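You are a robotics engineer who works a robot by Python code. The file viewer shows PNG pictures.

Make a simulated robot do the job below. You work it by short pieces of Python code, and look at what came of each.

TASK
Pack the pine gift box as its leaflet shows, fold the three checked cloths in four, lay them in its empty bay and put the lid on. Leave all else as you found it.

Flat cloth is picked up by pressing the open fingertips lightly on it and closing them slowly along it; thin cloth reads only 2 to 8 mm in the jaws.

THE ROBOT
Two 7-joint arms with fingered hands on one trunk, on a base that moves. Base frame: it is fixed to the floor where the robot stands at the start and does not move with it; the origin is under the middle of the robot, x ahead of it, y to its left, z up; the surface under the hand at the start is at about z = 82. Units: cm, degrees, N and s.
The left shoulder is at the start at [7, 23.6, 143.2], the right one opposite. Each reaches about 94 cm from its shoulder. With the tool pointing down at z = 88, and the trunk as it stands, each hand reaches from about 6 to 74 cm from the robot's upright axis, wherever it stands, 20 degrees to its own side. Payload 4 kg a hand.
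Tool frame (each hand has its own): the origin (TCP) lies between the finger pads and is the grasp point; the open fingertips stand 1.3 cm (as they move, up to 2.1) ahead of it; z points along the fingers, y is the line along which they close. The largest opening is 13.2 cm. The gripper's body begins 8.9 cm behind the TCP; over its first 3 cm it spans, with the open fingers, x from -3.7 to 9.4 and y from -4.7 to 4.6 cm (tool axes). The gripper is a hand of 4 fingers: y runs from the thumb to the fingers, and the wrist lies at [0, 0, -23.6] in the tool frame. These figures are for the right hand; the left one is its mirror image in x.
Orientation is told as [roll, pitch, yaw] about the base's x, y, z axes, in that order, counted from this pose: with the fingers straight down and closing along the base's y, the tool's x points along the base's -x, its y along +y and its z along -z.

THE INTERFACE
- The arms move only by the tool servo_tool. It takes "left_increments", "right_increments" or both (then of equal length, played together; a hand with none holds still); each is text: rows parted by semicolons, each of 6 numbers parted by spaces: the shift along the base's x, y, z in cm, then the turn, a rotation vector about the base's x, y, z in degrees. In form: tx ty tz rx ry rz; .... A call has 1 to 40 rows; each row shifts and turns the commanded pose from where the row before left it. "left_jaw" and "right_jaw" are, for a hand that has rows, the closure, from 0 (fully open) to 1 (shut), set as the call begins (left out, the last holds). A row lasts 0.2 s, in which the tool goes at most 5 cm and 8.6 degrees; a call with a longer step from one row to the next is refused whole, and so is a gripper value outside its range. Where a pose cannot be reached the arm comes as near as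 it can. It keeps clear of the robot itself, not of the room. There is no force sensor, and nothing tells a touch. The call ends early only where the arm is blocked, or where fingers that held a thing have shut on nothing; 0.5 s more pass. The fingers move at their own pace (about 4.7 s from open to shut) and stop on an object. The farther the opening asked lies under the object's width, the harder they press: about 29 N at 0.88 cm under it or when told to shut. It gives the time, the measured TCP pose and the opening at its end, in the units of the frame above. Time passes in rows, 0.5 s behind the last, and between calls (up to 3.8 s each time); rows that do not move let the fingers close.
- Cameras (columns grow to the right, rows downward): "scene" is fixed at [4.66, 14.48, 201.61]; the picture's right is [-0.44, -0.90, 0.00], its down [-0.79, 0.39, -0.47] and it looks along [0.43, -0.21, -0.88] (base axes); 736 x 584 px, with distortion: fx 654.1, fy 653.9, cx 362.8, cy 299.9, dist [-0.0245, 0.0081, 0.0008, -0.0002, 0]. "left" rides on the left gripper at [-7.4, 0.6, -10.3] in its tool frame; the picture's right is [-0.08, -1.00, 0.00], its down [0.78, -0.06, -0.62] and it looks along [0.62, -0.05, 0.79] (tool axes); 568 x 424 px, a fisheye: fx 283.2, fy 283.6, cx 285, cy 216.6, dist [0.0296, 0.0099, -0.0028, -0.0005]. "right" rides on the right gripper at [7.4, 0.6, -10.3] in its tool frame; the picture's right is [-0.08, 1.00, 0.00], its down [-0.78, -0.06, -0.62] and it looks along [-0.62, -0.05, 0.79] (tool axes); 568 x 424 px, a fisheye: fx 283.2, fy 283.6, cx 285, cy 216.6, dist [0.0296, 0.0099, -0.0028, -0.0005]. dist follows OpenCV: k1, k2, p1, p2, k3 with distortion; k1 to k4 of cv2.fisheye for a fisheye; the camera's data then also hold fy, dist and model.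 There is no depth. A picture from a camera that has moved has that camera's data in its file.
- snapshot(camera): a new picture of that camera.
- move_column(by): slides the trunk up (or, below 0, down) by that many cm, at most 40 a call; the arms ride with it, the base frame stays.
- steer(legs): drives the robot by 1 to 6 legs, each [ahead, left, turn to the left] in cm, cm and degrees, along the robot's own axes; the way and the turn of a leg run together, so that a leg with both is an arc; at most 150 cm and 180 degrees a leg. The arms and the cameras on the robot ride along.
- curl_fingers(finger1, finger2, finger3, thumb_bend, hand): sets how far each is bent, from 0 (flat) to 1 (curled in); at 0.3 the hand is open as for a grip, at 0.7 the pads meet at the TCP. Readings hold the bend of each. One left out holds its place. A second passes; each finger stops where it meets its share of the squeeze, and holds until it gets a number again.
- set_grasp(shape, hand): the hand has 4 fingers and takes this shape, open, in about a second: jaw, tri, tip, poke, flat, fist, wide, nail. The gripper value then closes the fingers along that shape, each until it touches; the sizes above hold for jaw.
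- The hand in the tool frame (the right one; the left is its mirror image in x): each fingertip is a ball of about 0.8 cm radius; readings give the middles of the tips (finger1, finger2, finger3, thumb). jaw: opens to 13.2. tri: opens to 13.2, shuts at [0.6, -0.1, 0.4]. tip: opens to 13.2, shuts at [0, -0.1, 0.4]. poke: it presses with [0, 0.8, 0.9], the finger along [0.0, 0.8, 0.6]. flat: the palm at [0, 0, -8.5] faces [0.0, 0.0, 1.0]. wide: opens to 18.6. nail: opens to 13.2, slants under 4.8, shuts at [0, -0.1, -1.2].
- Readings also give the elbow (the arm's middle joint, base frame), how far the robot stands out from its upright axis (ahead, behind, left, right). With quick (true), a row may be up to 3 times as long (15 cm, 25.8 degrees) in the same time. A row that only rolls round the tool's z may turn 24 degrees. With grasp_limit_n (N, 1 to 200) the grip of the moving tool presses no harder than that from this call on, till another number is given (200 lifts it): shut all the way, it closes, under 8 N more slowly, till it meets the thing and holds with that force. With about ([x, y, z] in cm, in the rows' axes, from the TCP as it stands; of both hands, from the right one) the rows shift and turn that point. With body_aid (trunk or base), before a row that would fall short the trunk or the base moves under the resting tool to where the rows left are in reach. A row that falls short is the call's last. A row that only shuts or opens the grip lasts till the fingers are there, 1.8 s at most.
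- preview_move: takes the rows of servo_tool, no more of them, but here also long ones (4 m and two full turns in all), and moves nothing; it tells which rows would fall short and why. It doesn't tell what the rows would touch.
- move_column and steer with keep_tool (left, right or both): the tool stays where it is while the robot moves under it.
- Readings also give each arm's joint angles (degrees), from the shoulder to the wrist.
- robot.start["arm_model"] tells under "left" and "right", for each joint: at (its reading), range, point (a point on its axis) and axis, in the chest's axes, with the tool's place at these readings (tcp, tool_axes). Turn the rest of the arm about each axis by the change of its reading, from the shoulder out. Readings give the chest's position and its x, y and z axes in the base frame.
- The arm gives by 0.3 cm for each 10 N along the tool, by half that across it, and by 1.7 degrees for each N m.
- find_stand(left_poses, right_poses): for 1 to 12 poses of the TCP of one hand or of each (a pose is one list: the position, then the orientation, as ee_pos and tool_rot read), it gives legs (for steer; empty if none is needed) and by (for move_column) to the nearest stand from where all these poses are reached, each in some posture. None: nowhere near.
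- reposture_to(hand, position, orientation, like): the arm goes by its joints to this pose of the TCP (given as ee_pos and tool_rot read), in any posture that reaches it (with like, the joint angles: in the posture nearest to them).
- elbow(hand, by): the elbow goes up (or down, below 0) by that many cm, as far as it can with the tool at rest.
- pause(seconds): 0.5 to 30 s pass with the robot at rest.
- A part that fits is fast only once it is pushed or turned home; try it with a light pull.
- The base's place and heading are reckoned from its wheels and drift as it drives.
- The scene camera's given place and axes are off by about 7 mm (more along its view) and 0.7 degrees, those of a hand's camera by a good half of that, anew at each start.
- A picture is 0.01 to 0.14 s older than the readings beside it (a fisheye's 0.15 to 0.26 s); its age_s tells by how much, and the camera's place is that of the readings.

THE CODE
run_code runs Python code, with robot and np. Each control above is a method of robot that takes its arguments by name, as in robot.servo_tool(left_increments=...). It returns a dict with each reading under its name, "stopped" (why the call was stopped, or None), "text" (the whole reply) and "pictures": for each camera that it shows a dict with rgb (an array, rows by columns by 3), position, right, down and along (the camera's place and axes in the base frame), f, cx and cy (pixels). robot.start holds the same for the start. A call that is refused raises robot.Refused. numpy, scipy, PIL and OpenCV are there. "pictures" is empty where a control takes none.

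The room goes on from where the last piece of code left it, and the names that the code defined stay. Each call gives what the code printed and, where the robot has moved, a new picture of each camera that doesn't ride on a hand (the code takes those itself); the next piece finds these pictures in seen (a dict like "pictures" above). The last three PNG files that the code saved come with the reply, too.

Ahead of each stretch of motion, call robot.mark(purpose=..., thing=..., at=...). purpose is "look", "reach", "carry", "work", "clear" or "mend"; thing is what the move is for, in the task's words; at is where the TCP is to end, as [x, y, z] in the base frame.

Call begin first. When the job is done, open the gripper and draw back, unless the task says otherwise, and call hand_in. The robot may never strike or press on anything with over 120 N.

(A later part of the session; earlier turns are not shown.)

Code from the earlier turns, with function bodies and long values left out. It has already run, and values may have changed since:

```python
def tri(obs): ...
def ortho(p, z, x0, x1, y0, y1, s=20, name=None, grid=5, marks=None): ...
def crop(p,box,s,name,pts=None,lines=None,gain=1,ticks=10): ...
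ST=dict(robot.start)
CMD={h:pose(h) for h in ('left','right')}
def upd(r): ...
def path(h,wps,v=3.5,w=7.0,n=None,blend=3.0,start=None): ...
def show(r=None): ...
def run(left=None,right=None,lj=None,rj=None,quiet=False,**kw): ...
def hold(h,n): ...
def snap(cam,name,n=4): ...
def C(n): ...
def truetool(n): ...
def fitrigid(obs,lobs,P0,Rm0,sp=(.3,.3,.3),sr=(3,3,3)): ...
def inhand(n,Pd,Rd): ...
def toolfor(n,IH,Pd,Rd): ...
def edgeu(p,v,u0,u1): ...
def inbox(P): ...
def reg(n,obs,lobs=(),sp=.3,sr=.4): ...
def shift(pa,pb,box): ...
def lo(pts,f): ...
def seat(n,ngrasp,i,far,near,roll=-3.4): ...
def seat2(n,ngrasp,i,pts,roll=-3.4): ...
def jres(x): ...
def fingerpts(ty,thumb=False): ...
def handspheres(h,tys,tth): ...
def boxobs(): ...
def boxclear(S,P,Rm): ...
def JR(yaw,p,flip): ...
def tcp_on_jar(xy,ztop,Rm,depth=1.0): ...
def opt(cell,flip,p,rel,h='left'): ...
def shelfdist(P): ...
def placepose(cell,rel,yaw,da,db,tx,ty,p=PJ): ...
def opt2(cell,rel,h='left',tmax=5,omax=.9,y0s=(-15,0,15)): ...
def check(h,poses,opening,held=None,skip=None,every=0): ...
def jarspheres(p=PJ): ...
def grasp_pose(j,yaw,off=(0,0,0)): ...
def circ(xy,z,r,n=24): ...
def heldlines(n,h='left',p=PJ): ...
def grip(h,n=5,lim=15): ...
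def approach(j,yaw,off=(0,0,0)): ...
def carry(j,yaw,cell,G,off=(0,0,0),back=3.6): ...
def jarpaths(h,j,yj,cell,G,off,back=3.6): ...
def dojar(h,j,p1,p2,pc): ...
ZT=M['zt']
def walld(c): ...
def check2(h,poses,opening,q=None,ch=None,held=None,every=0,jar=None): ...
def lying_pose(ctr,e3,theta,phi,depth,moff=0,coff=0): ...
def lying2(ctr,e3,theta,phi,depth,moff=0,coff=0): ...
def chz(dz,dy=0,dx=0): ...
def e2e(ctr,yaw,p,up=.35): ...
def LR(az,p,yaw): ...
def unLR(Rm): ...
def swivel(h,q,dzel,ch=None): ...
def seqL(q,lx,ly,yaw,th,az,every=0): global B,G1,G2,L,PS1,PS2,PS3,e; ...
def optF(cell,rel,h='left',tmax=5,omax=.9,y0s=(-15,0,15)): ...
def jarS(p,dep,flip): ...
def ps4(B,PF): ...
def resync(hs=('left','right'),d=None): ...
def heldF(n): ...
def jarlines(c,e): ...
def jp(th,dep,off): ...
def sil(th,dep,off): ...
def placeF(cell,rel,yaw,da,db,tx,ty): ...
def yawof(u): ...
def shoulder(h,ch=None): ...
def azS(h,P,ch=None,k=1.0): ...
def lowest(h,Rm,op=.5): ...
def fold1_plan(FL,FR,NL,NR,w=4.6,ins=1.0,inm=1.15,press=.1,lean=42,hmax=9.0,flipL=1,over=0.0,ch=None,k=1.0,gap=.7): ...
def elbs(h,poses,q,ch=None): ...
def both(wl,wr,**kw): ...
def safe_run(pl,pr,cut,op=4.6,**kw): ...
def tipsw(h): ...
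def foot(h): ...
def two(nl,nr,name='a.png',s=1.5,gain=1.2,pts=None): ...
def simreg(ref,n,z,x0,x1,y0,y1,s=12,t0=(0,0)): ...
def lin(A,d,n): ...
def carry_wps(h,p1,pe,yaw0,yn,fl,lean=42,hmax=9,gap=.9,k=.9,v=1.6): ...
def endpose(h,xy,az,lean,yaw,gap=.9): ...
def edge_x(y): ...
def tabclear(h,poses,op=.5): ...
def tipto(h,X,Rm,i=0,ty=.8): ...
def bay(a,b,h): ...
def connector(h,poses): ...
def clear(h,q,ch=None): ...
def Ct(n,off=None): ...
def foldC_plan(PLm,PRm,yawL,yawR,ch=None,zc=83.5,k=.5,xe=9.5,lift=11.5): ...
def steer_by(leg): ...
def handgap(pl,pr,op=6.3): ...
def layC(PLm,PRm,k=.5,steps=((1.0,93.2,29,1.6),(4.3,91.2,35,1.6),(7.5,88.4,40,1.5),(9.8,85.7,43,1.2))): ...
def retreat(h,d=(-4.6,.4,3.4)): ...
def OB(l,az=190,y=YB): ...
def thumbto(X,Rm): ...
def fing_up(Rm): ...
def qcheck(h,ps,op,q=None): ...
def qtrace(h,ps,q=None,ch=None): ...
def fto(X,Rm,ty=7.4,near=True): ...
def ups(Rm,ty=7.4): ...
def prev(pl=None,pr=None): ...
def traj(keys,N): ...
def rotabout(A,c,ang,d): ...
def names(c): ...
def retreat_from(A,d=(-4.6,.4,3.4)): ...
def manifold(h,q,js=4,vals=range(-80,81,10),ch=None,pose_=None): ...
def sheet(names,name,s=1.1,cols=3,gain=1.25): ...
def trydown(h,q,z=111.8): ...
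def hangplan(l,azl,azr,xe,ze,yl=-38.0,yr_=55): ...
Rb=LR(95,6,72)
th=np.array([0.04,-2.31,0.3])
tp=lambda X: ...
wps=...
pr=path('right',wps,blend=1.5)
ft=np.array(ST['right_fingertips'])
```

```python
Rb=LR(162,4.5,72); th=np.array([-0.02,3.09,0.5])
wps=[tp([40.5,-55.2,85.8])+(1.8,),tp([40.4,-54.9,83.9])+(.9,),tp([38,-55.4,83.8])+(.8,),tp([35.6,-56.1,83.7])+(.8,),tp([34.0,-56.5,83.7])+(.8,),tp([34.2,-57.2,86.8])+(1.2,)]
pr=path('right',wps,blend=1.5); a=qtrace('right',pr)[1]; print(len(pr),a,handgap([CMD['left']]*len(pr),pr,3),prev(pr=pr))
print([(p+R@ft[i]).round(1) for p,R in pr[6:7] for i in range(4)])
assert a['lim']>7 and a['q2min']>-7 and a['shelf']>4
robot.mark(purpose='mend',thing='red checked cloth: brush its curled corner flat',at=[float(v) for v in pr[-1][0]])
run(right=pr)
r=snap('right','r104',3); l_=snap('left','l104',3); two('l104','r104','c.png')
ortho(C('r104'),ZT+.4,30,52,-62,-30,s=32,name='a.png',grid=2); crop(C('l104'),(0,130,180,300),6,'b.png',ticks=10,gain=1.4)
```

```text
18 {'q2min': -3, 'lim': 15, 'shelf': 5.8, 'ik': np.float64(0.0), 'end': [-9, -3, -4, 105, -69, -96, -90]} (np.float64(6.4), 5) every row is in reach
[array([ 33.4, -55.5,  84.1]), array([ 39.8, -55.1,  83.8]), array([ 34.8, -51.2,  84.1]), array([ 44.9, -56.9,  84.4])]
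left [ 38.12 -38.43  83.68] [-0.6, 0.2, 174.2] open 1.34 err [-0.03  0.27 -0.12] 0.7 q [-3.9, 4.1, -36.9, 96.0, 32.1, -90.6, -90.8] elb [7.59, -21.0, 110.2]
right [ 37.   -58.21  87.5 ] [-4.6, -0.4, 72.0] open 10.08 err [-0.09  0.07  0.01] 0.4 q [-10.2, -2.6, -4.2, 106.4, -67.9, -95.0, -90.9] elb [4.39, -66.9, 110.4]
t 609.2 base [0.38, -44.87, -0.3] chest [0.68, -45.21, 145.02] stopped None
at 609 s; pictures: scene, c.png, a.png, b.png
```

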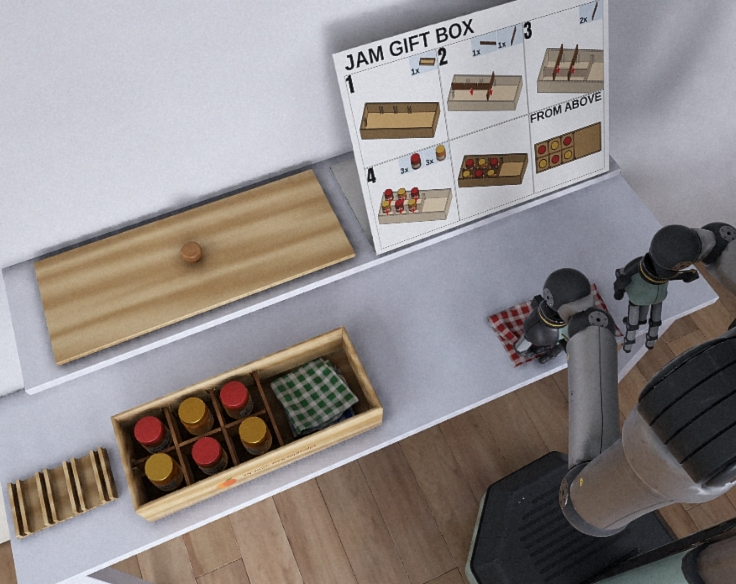

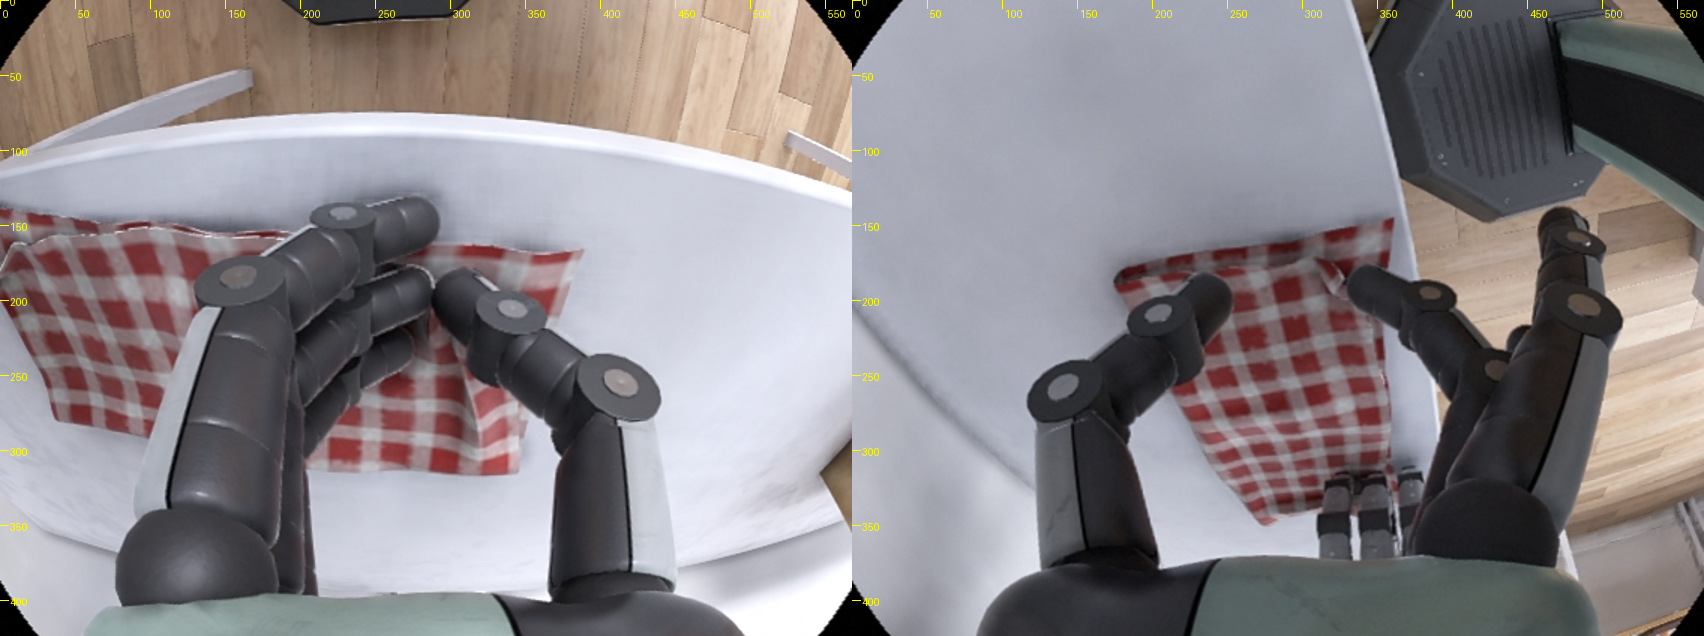

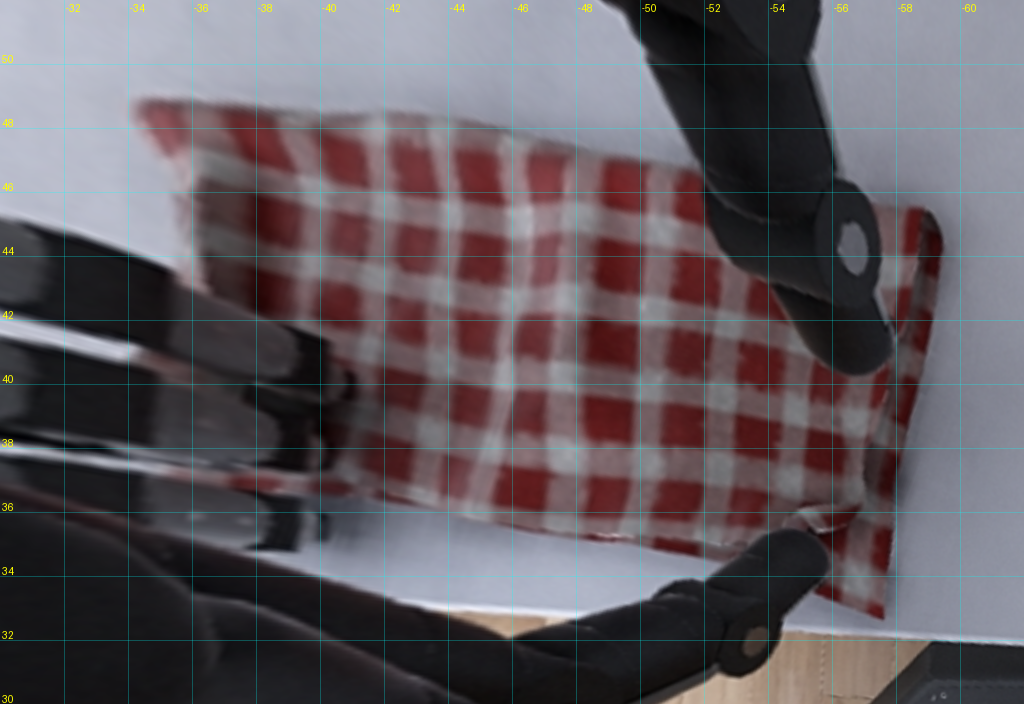

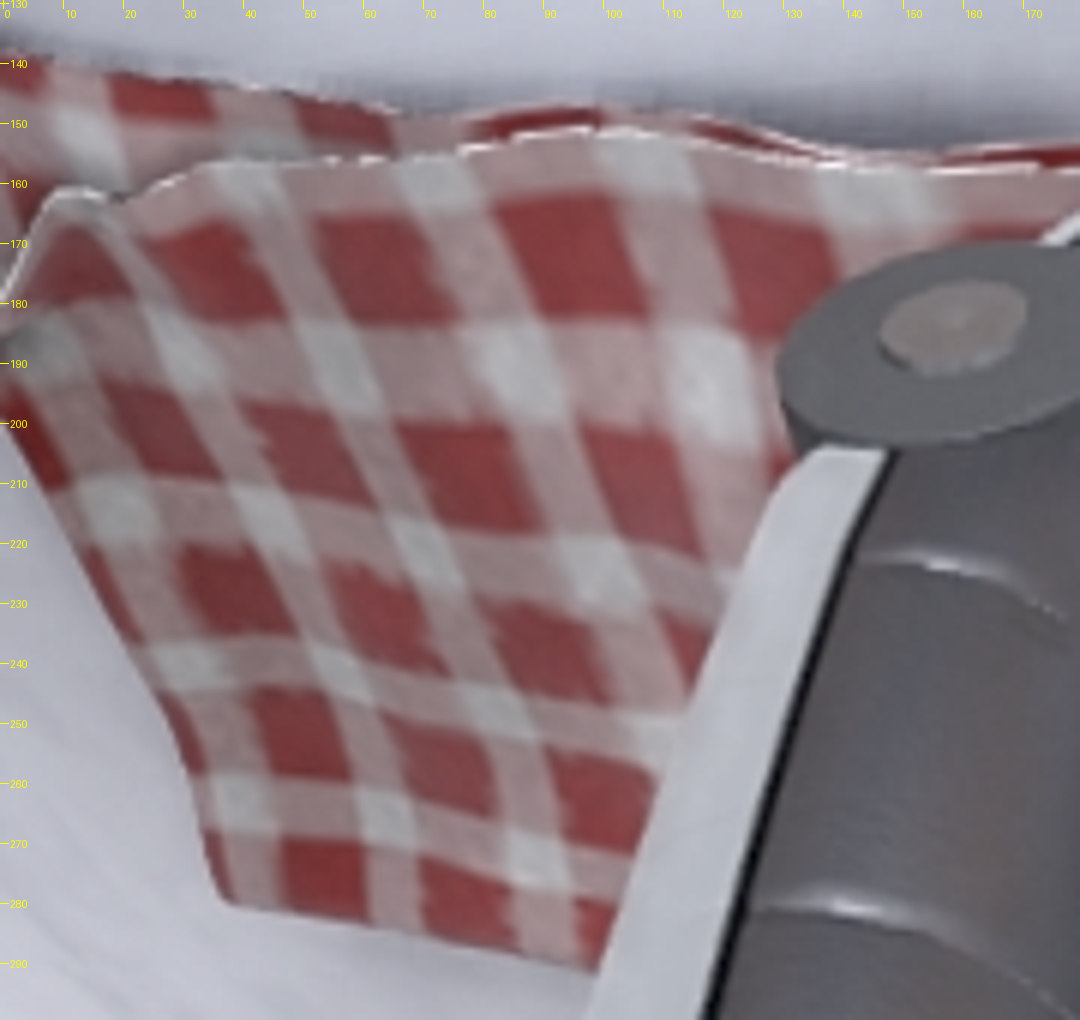

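```python
r=snap('right','r104',8); s=snap('scene','s104',8)
crop(C('r104'),(280,135,380,225),9,'a.png',ticks=10,gain=1.4); crop(s,(585,280,645,350),12,'b.png',ticks=10,gain=1.2)
```

```text
at 609 s; pictures: a.png, b.png
```

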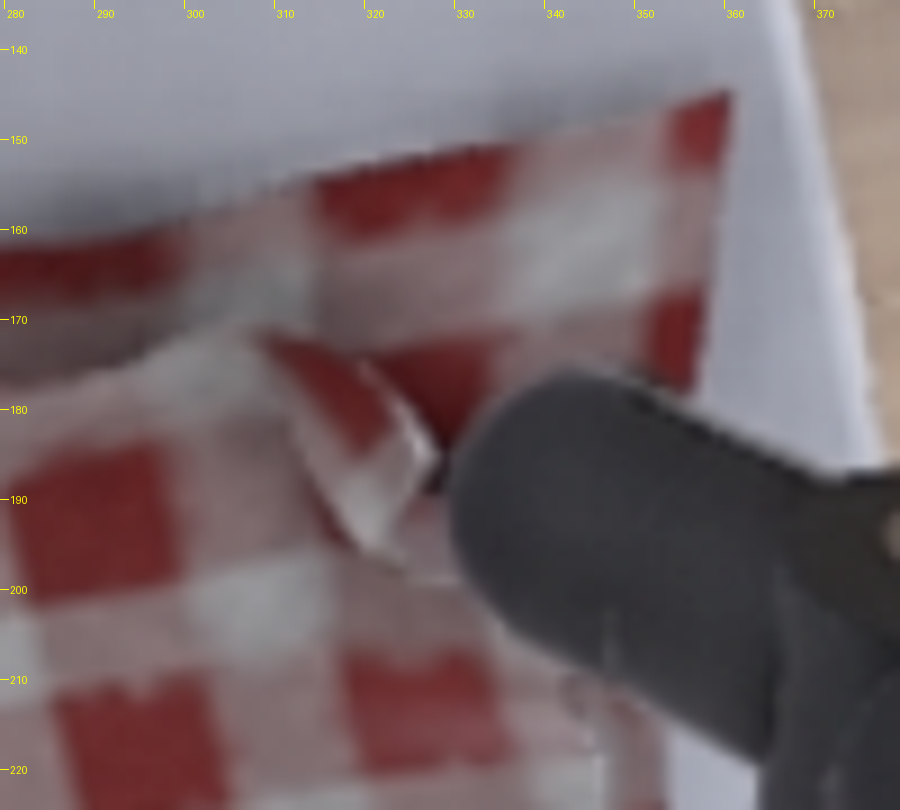

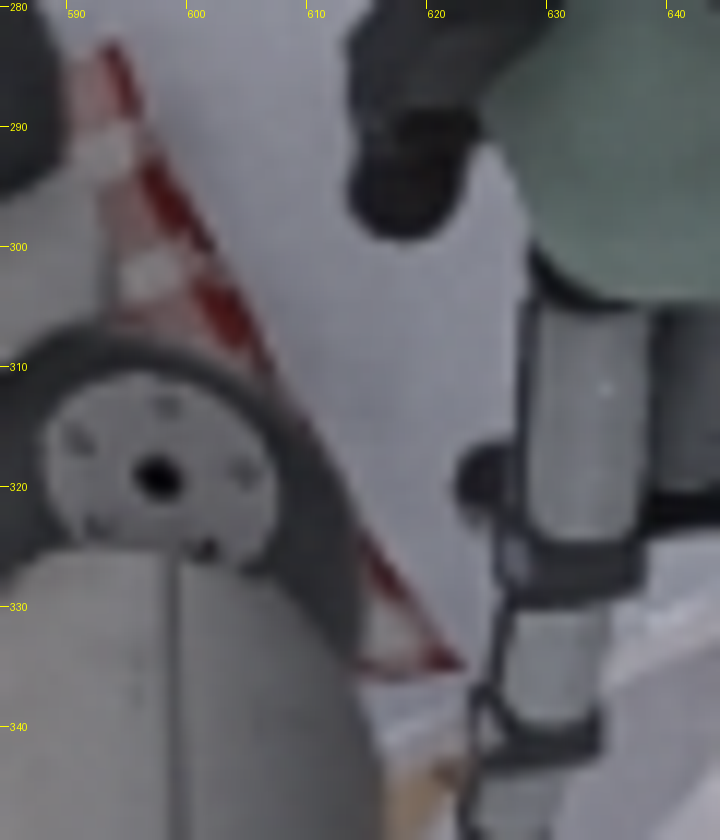

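```python
Rb=LR(162,4.5,72)
wps=[tp([37.4,-55.2,85.4])+(1.6,),tp([37.3,-55.1,83.85])+(.8,),tp([35.8,-55.9,83.65])+(.6,),tp([34.6,-56.5,83.5])+(.6,),tp([34.4,-56.6,83.1])+(.3,),tp([34.4,-56.6,83.08])+(.02,),tp([34.4,-56.7,84.5])+(.9,),tp([36.0,-60.0,88.0])+(1.6,)]
wps[-1]=(wps[-1][0],LR(172,12,62),1.6)
pr=path('right',wps,blend=1.5); a=qtrace('right',pr)[1]; print(len(pr),a,handgap([CMD['left']]*len(pr),pr,3),prev(pr=pr))
assert a['lim']>7 and a['q2min']>-7 and a['shelf']>4
robot.mark(purpose='mend',thing='red checked cloth: press its curled corner flat',at=[float(v) for v in pr[-1][0]])
run(right=pr)
r=snap('right','r105',5); l_=snap('left','l105',3); two('l105','r105','c.png')
ortho(C('r105'),ZT+.4,30,52,-62,-30,s=32,name='a.png',grid=2); crop(C('r105'),(280,150,420,280),7,'b.png',ticks=10,gain=1.4)
```

```text
19 {'q2min': -2, 'lim': 17, 'shelf': 8.4, 'ik': np.float64(0.0), 'end': [-10, 10, -11, 111, -60, -86, -78]} (np.float64(6.1), 4) every row is in reach
left [ 38.11 -38.45  83.68] [-0.6, 0.2, 174.2] open 1.34 err [-0.04  0.25 -0.12] 0.7 q [-3.8, 4.1, -36.9, 96.0, 32.1, -90.6, -90.8] elb [7.59, -21.0, 110.2]
right [ 38.87 -60.98  88.71] [-11.3, -4.4, 62.3] open 10.08 err [-0.02  0.1   0.02] 0.3 q [-10.3, 10.5, -11.2, 111.6, -61.4, -85.6, -76.3] elb [4.3, -74.49, 110.81]
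t 613.5 base [0.38, -44.87, -0.3] chest [0.67, -45.24, 145.02] stopped None
at 613 s; pictures: scene, c.png, a.png, b.png
```

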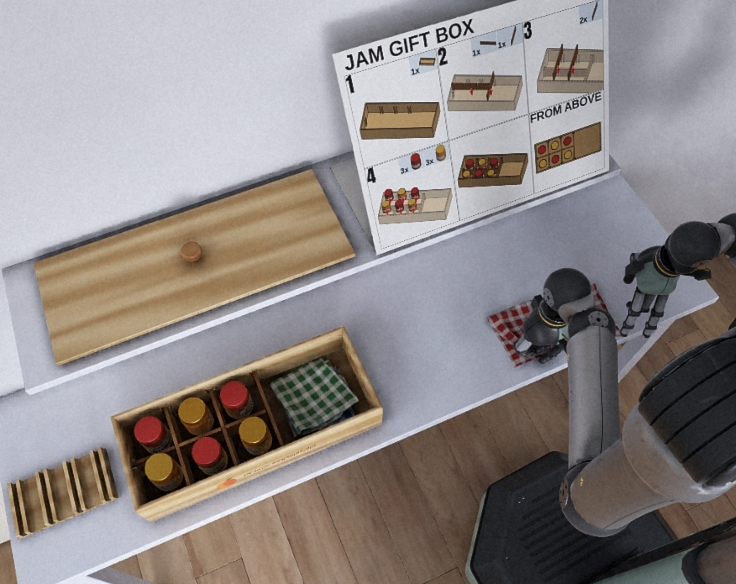

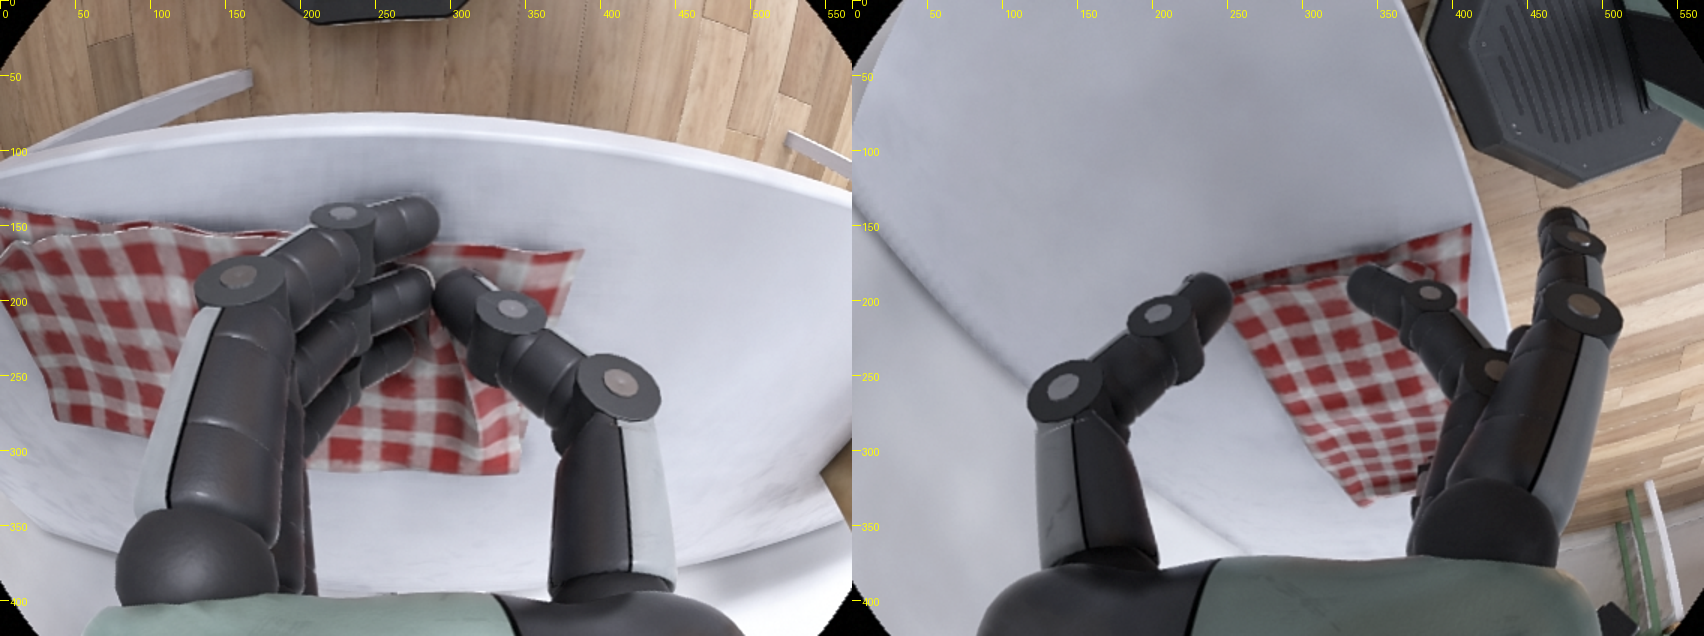

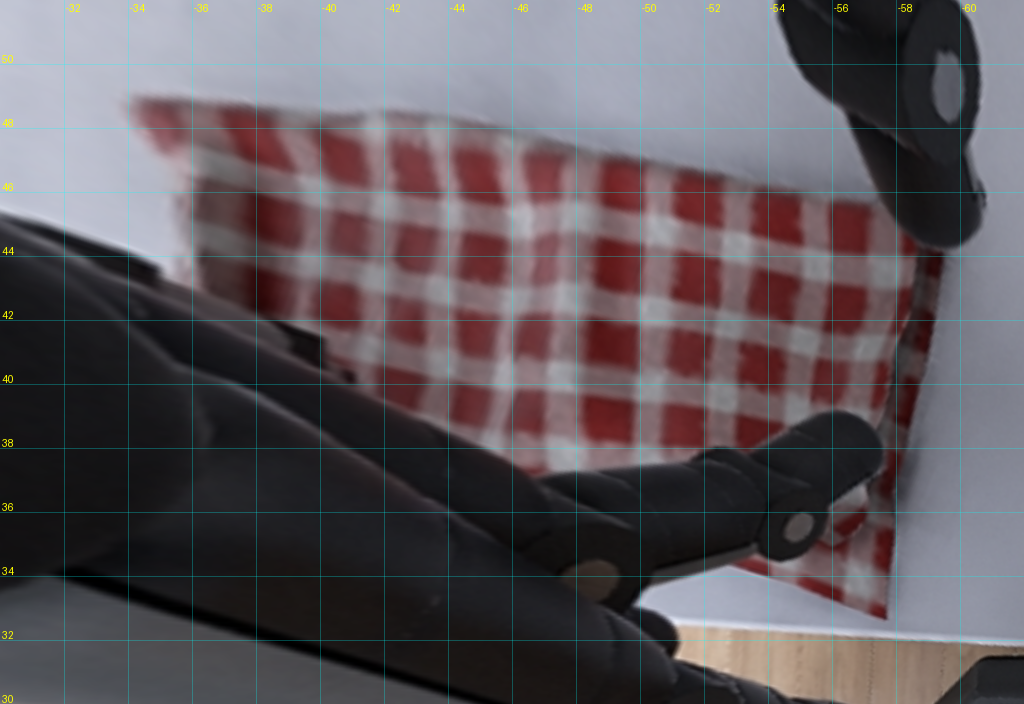

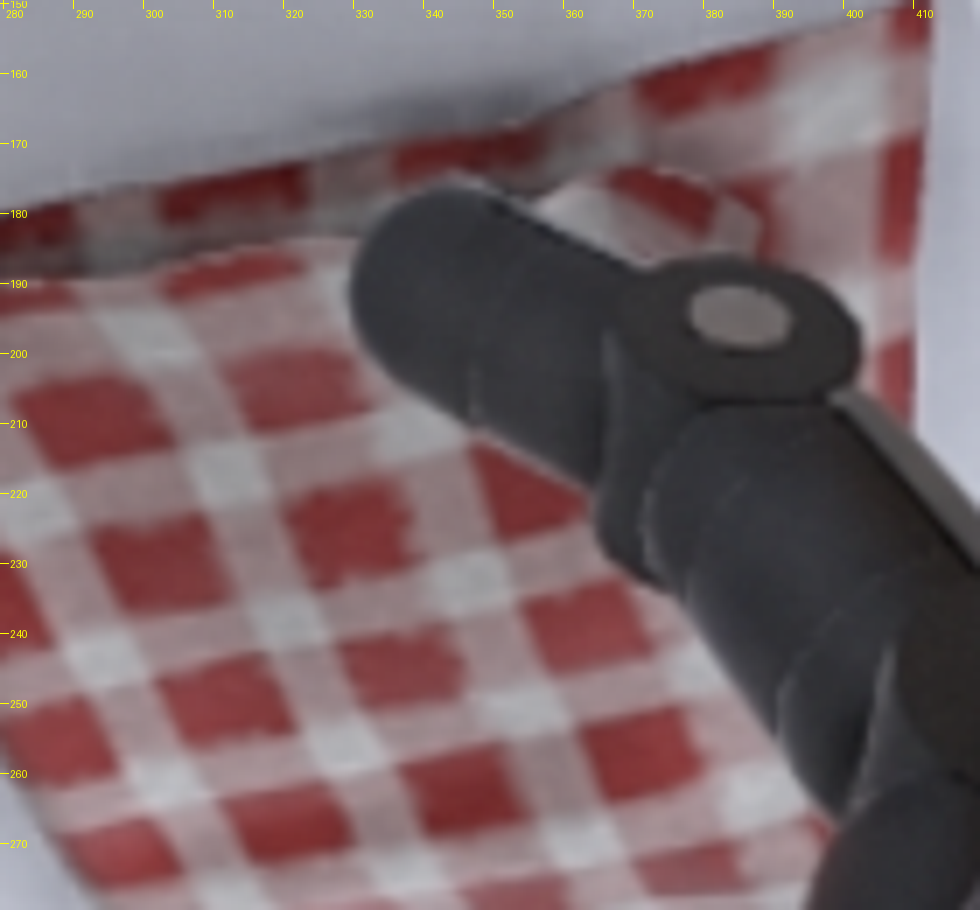

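```python
P0_,R0_=CMD['left']
pl=[(P0_+np.array([.1,1.25,-.12])*t,R0_) for t in (.05,.2,.4,.6,.8,.95,1,1)]
pr=path('right',[([38.5,-66,92.0],LR(175,16,50))],n=8,blend=3); print(qtrace('right',pr)[1],prev(pl,pr))
robot.mark(purpose='clear',thing='red checked cloth',at=[39.5,-39.5,88.0])
run(left=pl,right=pr,lj=.70,rj=.70,quiet=True)
pl=path('left',[(CMD['left'][0]+[0,0,1.6],None,.8),([39.6,-39.5,88.0],LR(168,5,-188),1.5)],blend=2)
run(left=pl)
r=snap('right','r106',4); l_=snap('left','l106',4); s=snap('scene','s106',4)
ortho(C('l106'),ZT+.4,30,52,-62,-30,s=32,name='a.png',grid=2); ortho(C('r106'),ZT+.4,30,52,-62,-30,s=32,name='b.png',grid=2); two('l106','r106','c.png')
```

```text
{'q2min': 5, 'lim': 22, 'shelf': 12.6, 'ik': np.float64(0.0), 'end': [-17, 5, 2, 120, -62, -85, -78]} every row is in reach
left [ 39.5  -39.28  87.88] [-0.1, 5.1, 172.3] open 4.0 err [-0.1   0.22 -0.12] 0.6 q [-2.3, 7.8, -40.9, 103.4, 31.7, -92.8, -87.7] elb [8.48, -19.01, 110.31]
right [ 38.48 -65.95  92.07] [-13.5, -9.4, 51.0] open 3.98 err [-0.02  0.05  0.07] 0.4 q [-17.3, 6.6, 1.8, 120.9, -61.8, -84.2, -76.3] elb [0.09, -72.82, 111.2]
t 617.5 base [0.38, -44.87, -0.3] chest [0.64, -45.24, 145.04] stopped None
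at 617 s; pictures: scene, a.png, b.png, c.png
```

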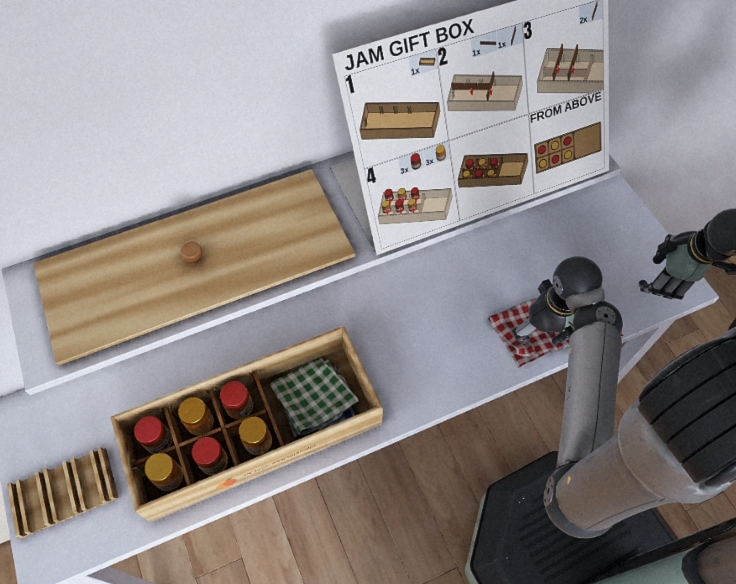

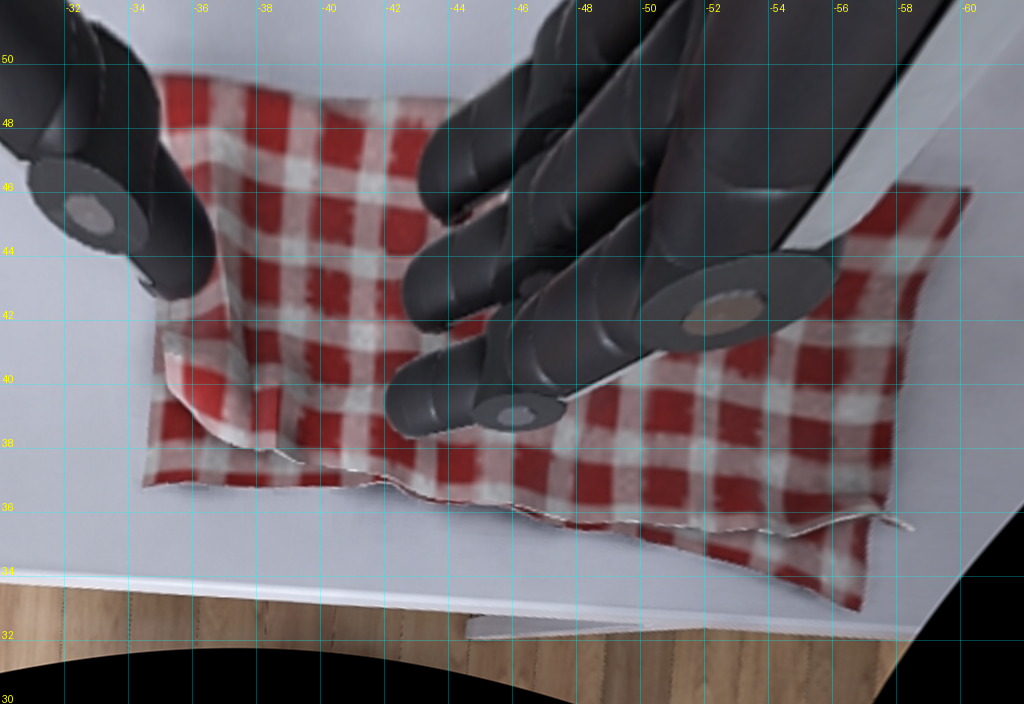

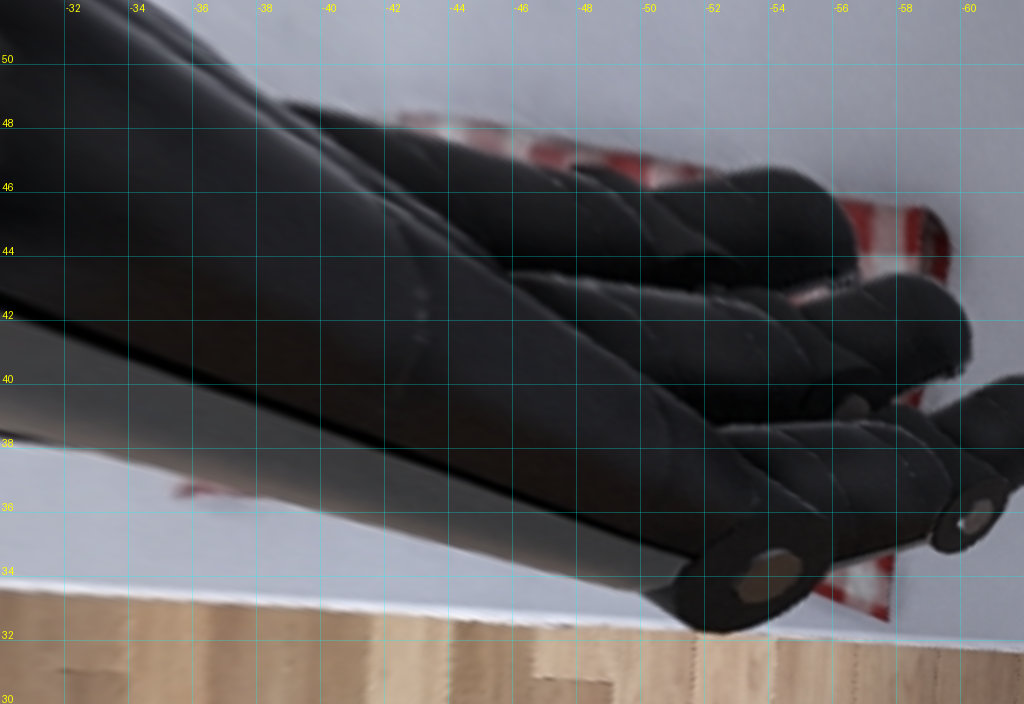

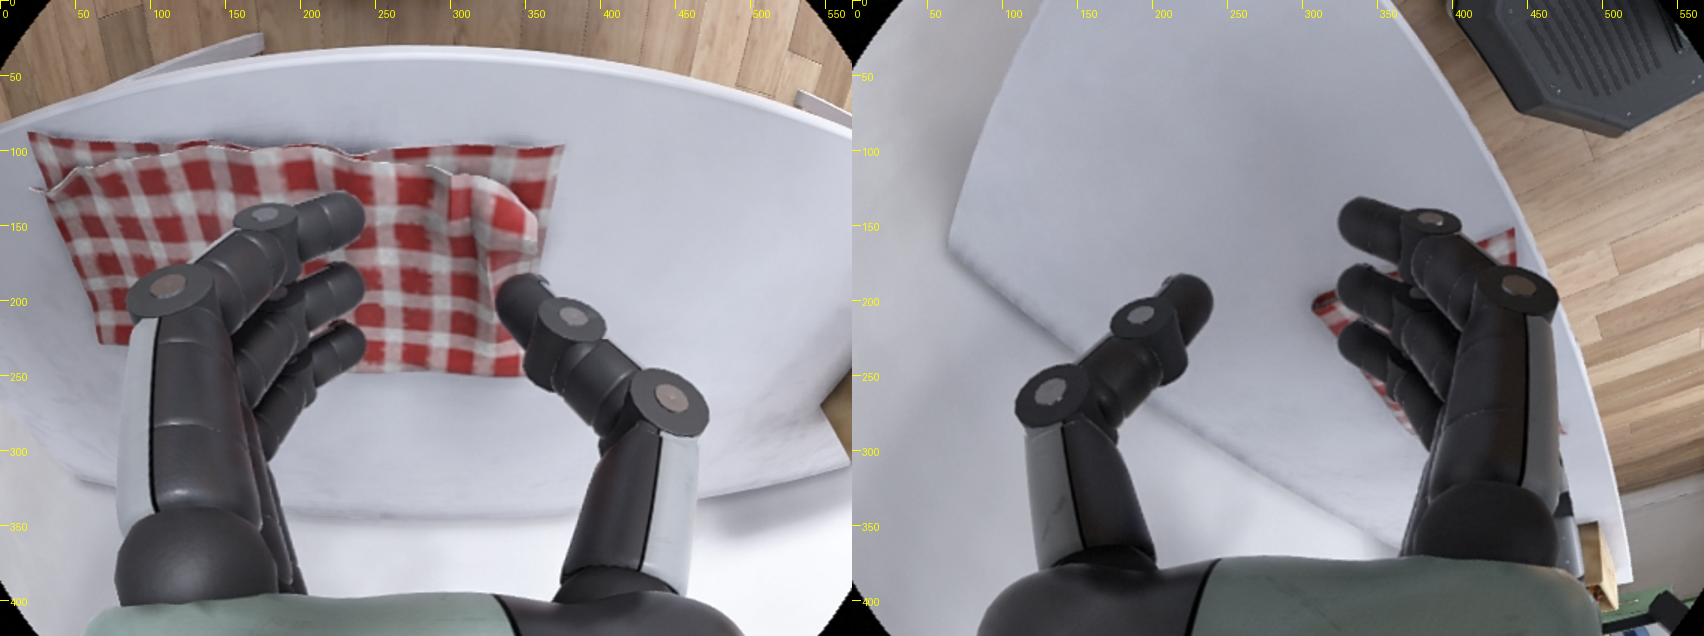

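```python
l_=snap('left','l106',8); s=snap('scene','s106',8)
crop(C('l106'),(270,85,390,205),8,'a.png',ticks=10,gain=1.2); crop(s,(480,295,560,375),12,'b.png',ticks=10,gain=1.2); crop(C('l101'),(270,140,370,220),8,'c.png',ticks=10,gain=1.0)
```

```text
at 617 s; pictures: a.png, b.png, c.png
```

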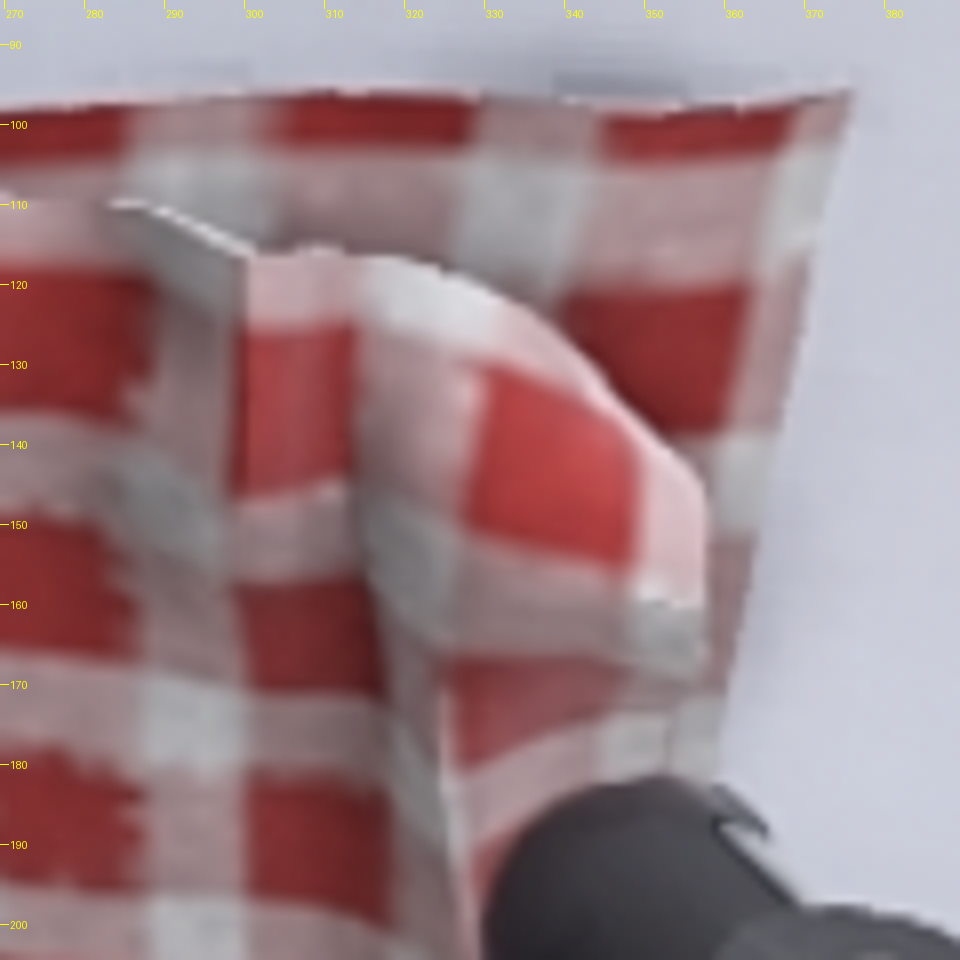

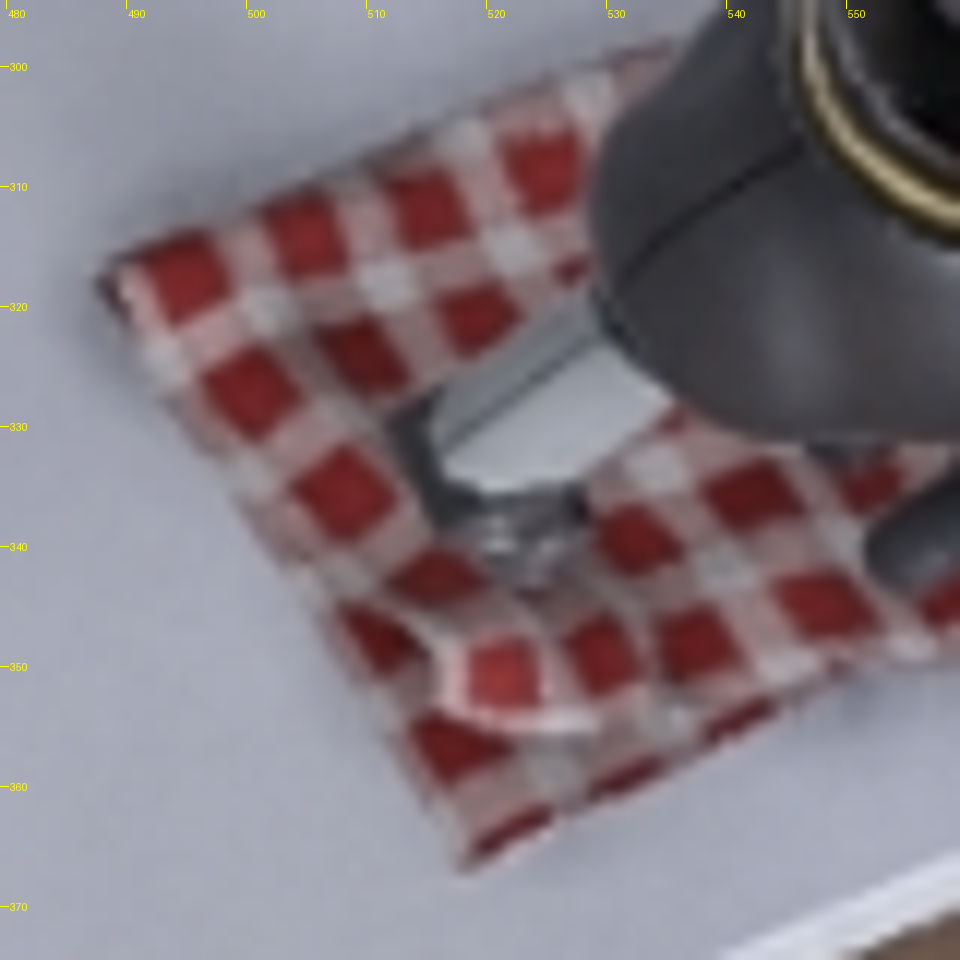

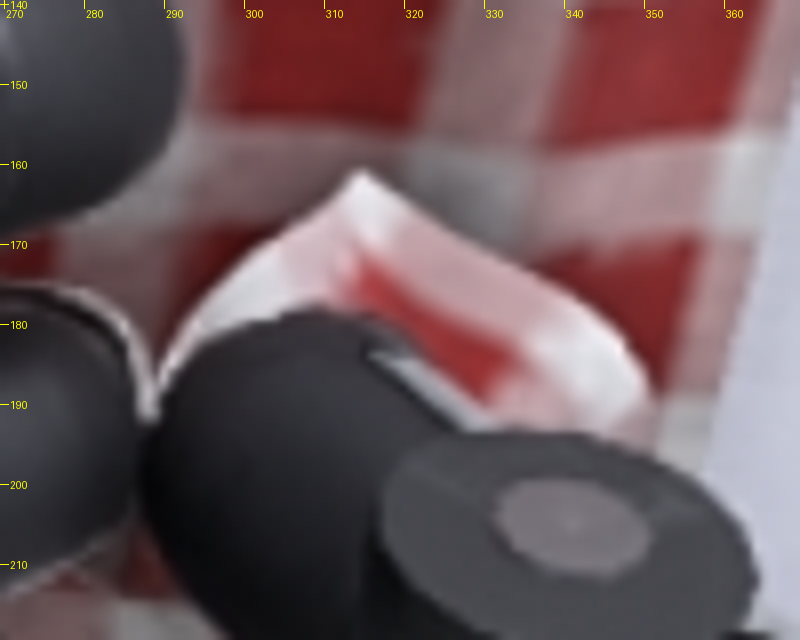

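```python
PM=np.array([41.8,-46.65]); VM=LR(180,0,-184)
pl=path('left',[(np.r_[PM+[-.2,1.0],87.0],LR(168,2,-185),2.2),(np.r_[PM,85.6],VM,1.2)],blend=2.5)
a=qtrace('left',pl+[(np.r_[PM,83.55],VM)])[1]; print(len(pl),a,prev(pl=pl))
assert a['lim']>7 and a['q2min']>-8 and a['shelf']>4
robot.mark(purpose='reach',thing='red checked cloth, middle of the strip',at=[41.8,-46.65,83.6])
run(left=pl,lj=.54)
l_=snap('left','l107',5); tw=tipsw('left'); print(tw.round(2))
ortho(C('l107'),ZT+.5,30,52,-62,-30,s=36,name='a.png',grid=2,marks=list(tw)); ortho(C('l106'),ZT+.5,30,52,-62,-30,s=36,name='b.png',grid=2,marks=list(tw))
```

```text
7 {'q2min': -5, 'lim': 18, 'shelf': 6.0, 'ik': np.float64(0.0), 'end': [5, -5, -40, 81, 31, -89, -84]} every row is in reach
left [ 41.69 -46.39  85.47] [-0.5, -0.1, 176.2] open 5.98 err [-0.11  0.26 -0.13] 0.5 q [6.0, -3.1, -43.0, 85.7, 30.8, -92.8, -81.4] elb [13.29, -25.7, 110.9]
right [ 38.49 -65.98  92.06] [-13.5, -9.4, 51.0] open 3.98 err [-0.01  0.02  0.06] 0.4 q [-17.3, 6.6, 1.8, 121.0, -61.8, -84.2, -76.2] elb [0.09, -72.82, 111.2]
t 619.2 base [0.38, -44.87, -0.3] chest [0.68, -45.29, 145.04] stopped None
[[ 39.1  -50.07  84.97]
 [ 41.46 -50.15  84.91]
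 [ 43.79 -50.31  84.92]
 [ 41.98 -42.45  85.22]]
at 619 s; pictures: scene, a.png, b.png
```

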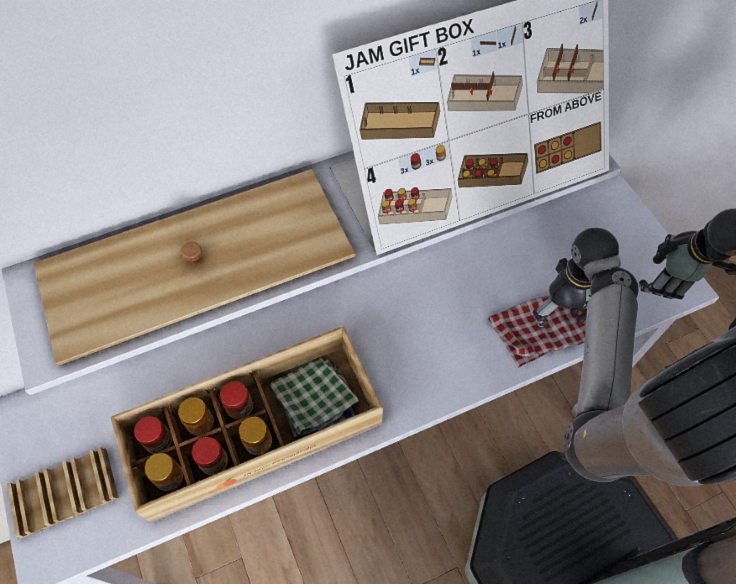

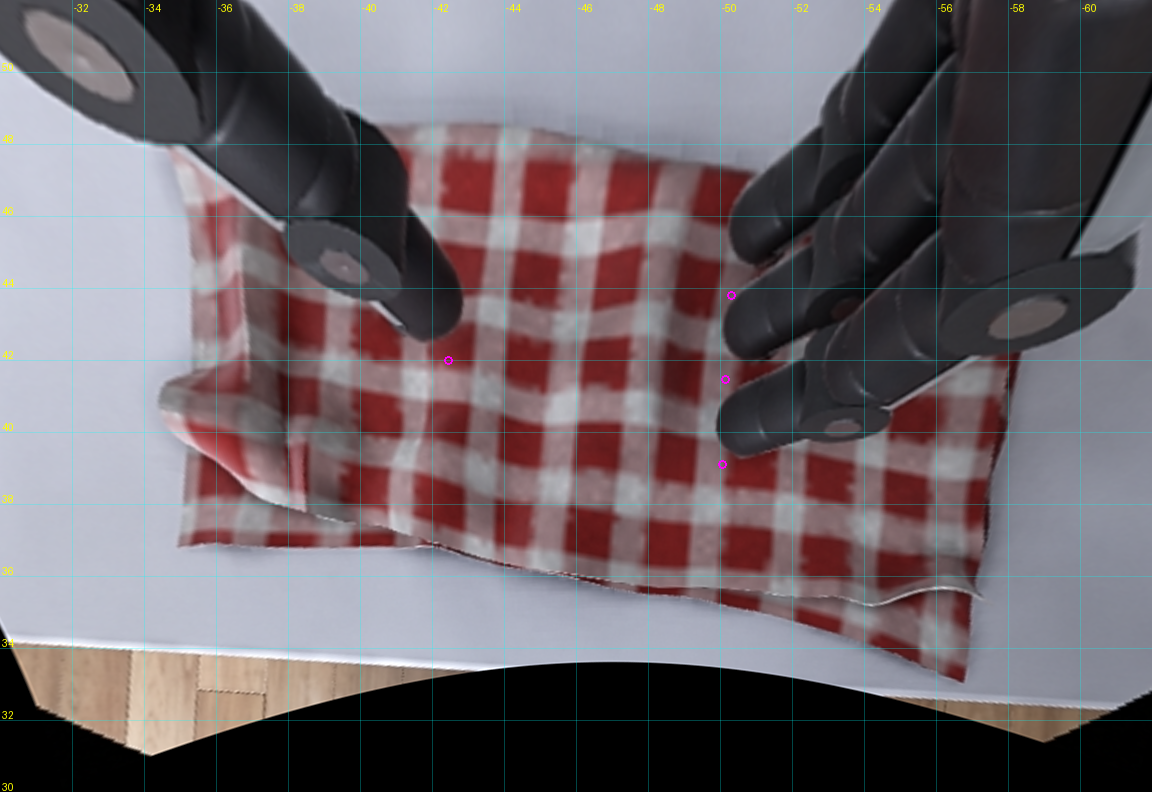

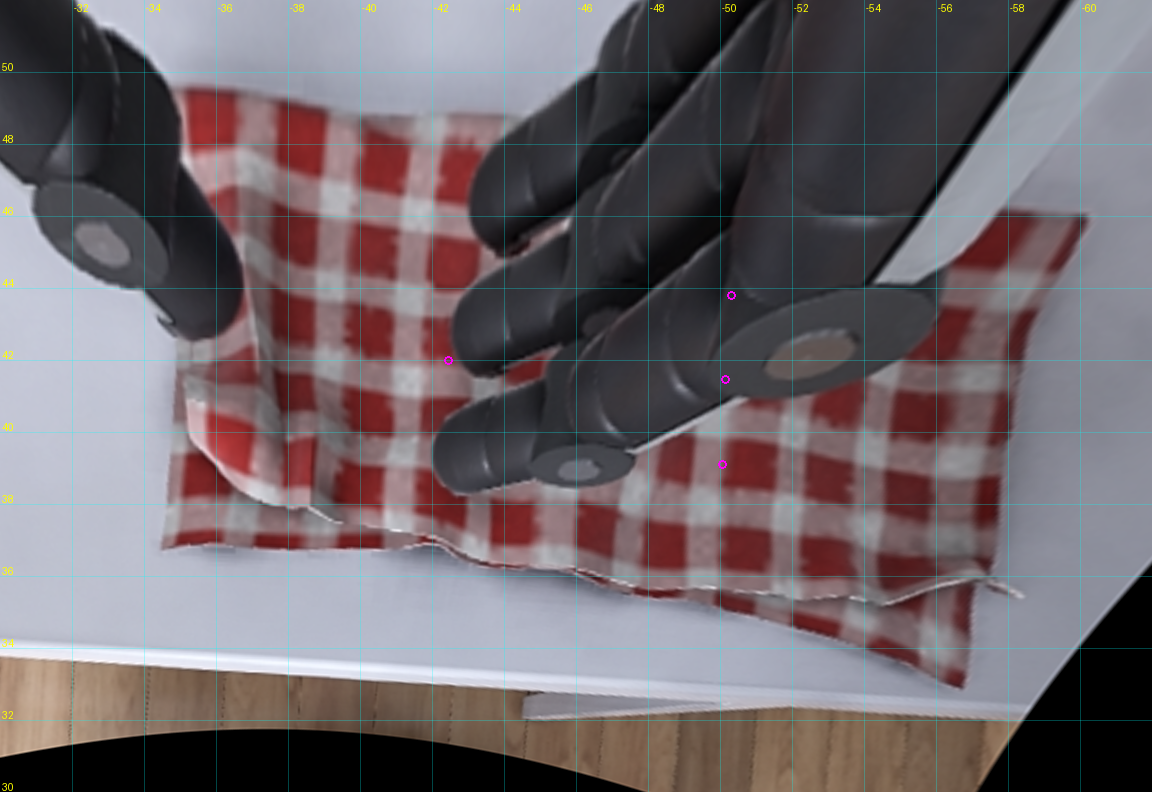

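```python
PM=np.array([41.9,-46.6]); VM=LR(90,1.5,-184)
run(left=path('left',[(np.r_[PM,83.58],VM,.7)],blend=2),quiet=True); print(tipsw('left').round(2))
robot.mark(purpose='work',thing='red checked cloth: pinch the strip at its middle',at=[41.9,-46.6,83.58])
run(left=hold('left',12),lj=.97,grasp_limit_n=16,quiet=True)
upd(robot.curl_fingers(finger2=.76,thumb_bend=.71,hand='left')); show(); print(ST['left_fingertips'])
l_=snap('left','l108',4); crop(C('l108'),(60,40,500,340),2.6,'a.png',ticks=20,gain=1.3); ortho(C('l108'),ZT+.5,30,52,-62,-30,s=30,name='b.png',grid=2)
```

```text
[[ 39.2  -50.1   83.2 ]
 [ 41.56 -50.18  83.14]
 [ 43.89 -50.35  83.15]
 [ 42.09 -42.48  83.21]]
left [ 41.83 -46.41  83.65] [0.9, -0.1, 176.2] open 1.32 err [-0.07  0.19  0.07] 0.7 q [4.5, -5.8, -39.6, 82.1, 34.5, -88.5, -88.2] elb [12.6, -27.2, 110.98]
right [ 38.48 -65.96  92.06] [-13.5, -9.4, 51.0] open 3.98 err [-0.02  0.04  0.06] 0.4 q [-17.3, 6.7, 1.7, 120.9, -61.8, -84.1, -76.2] elb [0.11, -72.89, 111.18]
t 626.7 base [0.38, -44.87, -0.3] chest [0.62, -45.29, 145.06] stopped None
[[-2.23, 0.5, 0.51], [-0.08, 0.82, 0.56], [2.31, 0.57, 0.54], [0.05, -1.1, 0.29]]
at 627 s; pictures: scene, a.png, b.png
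```

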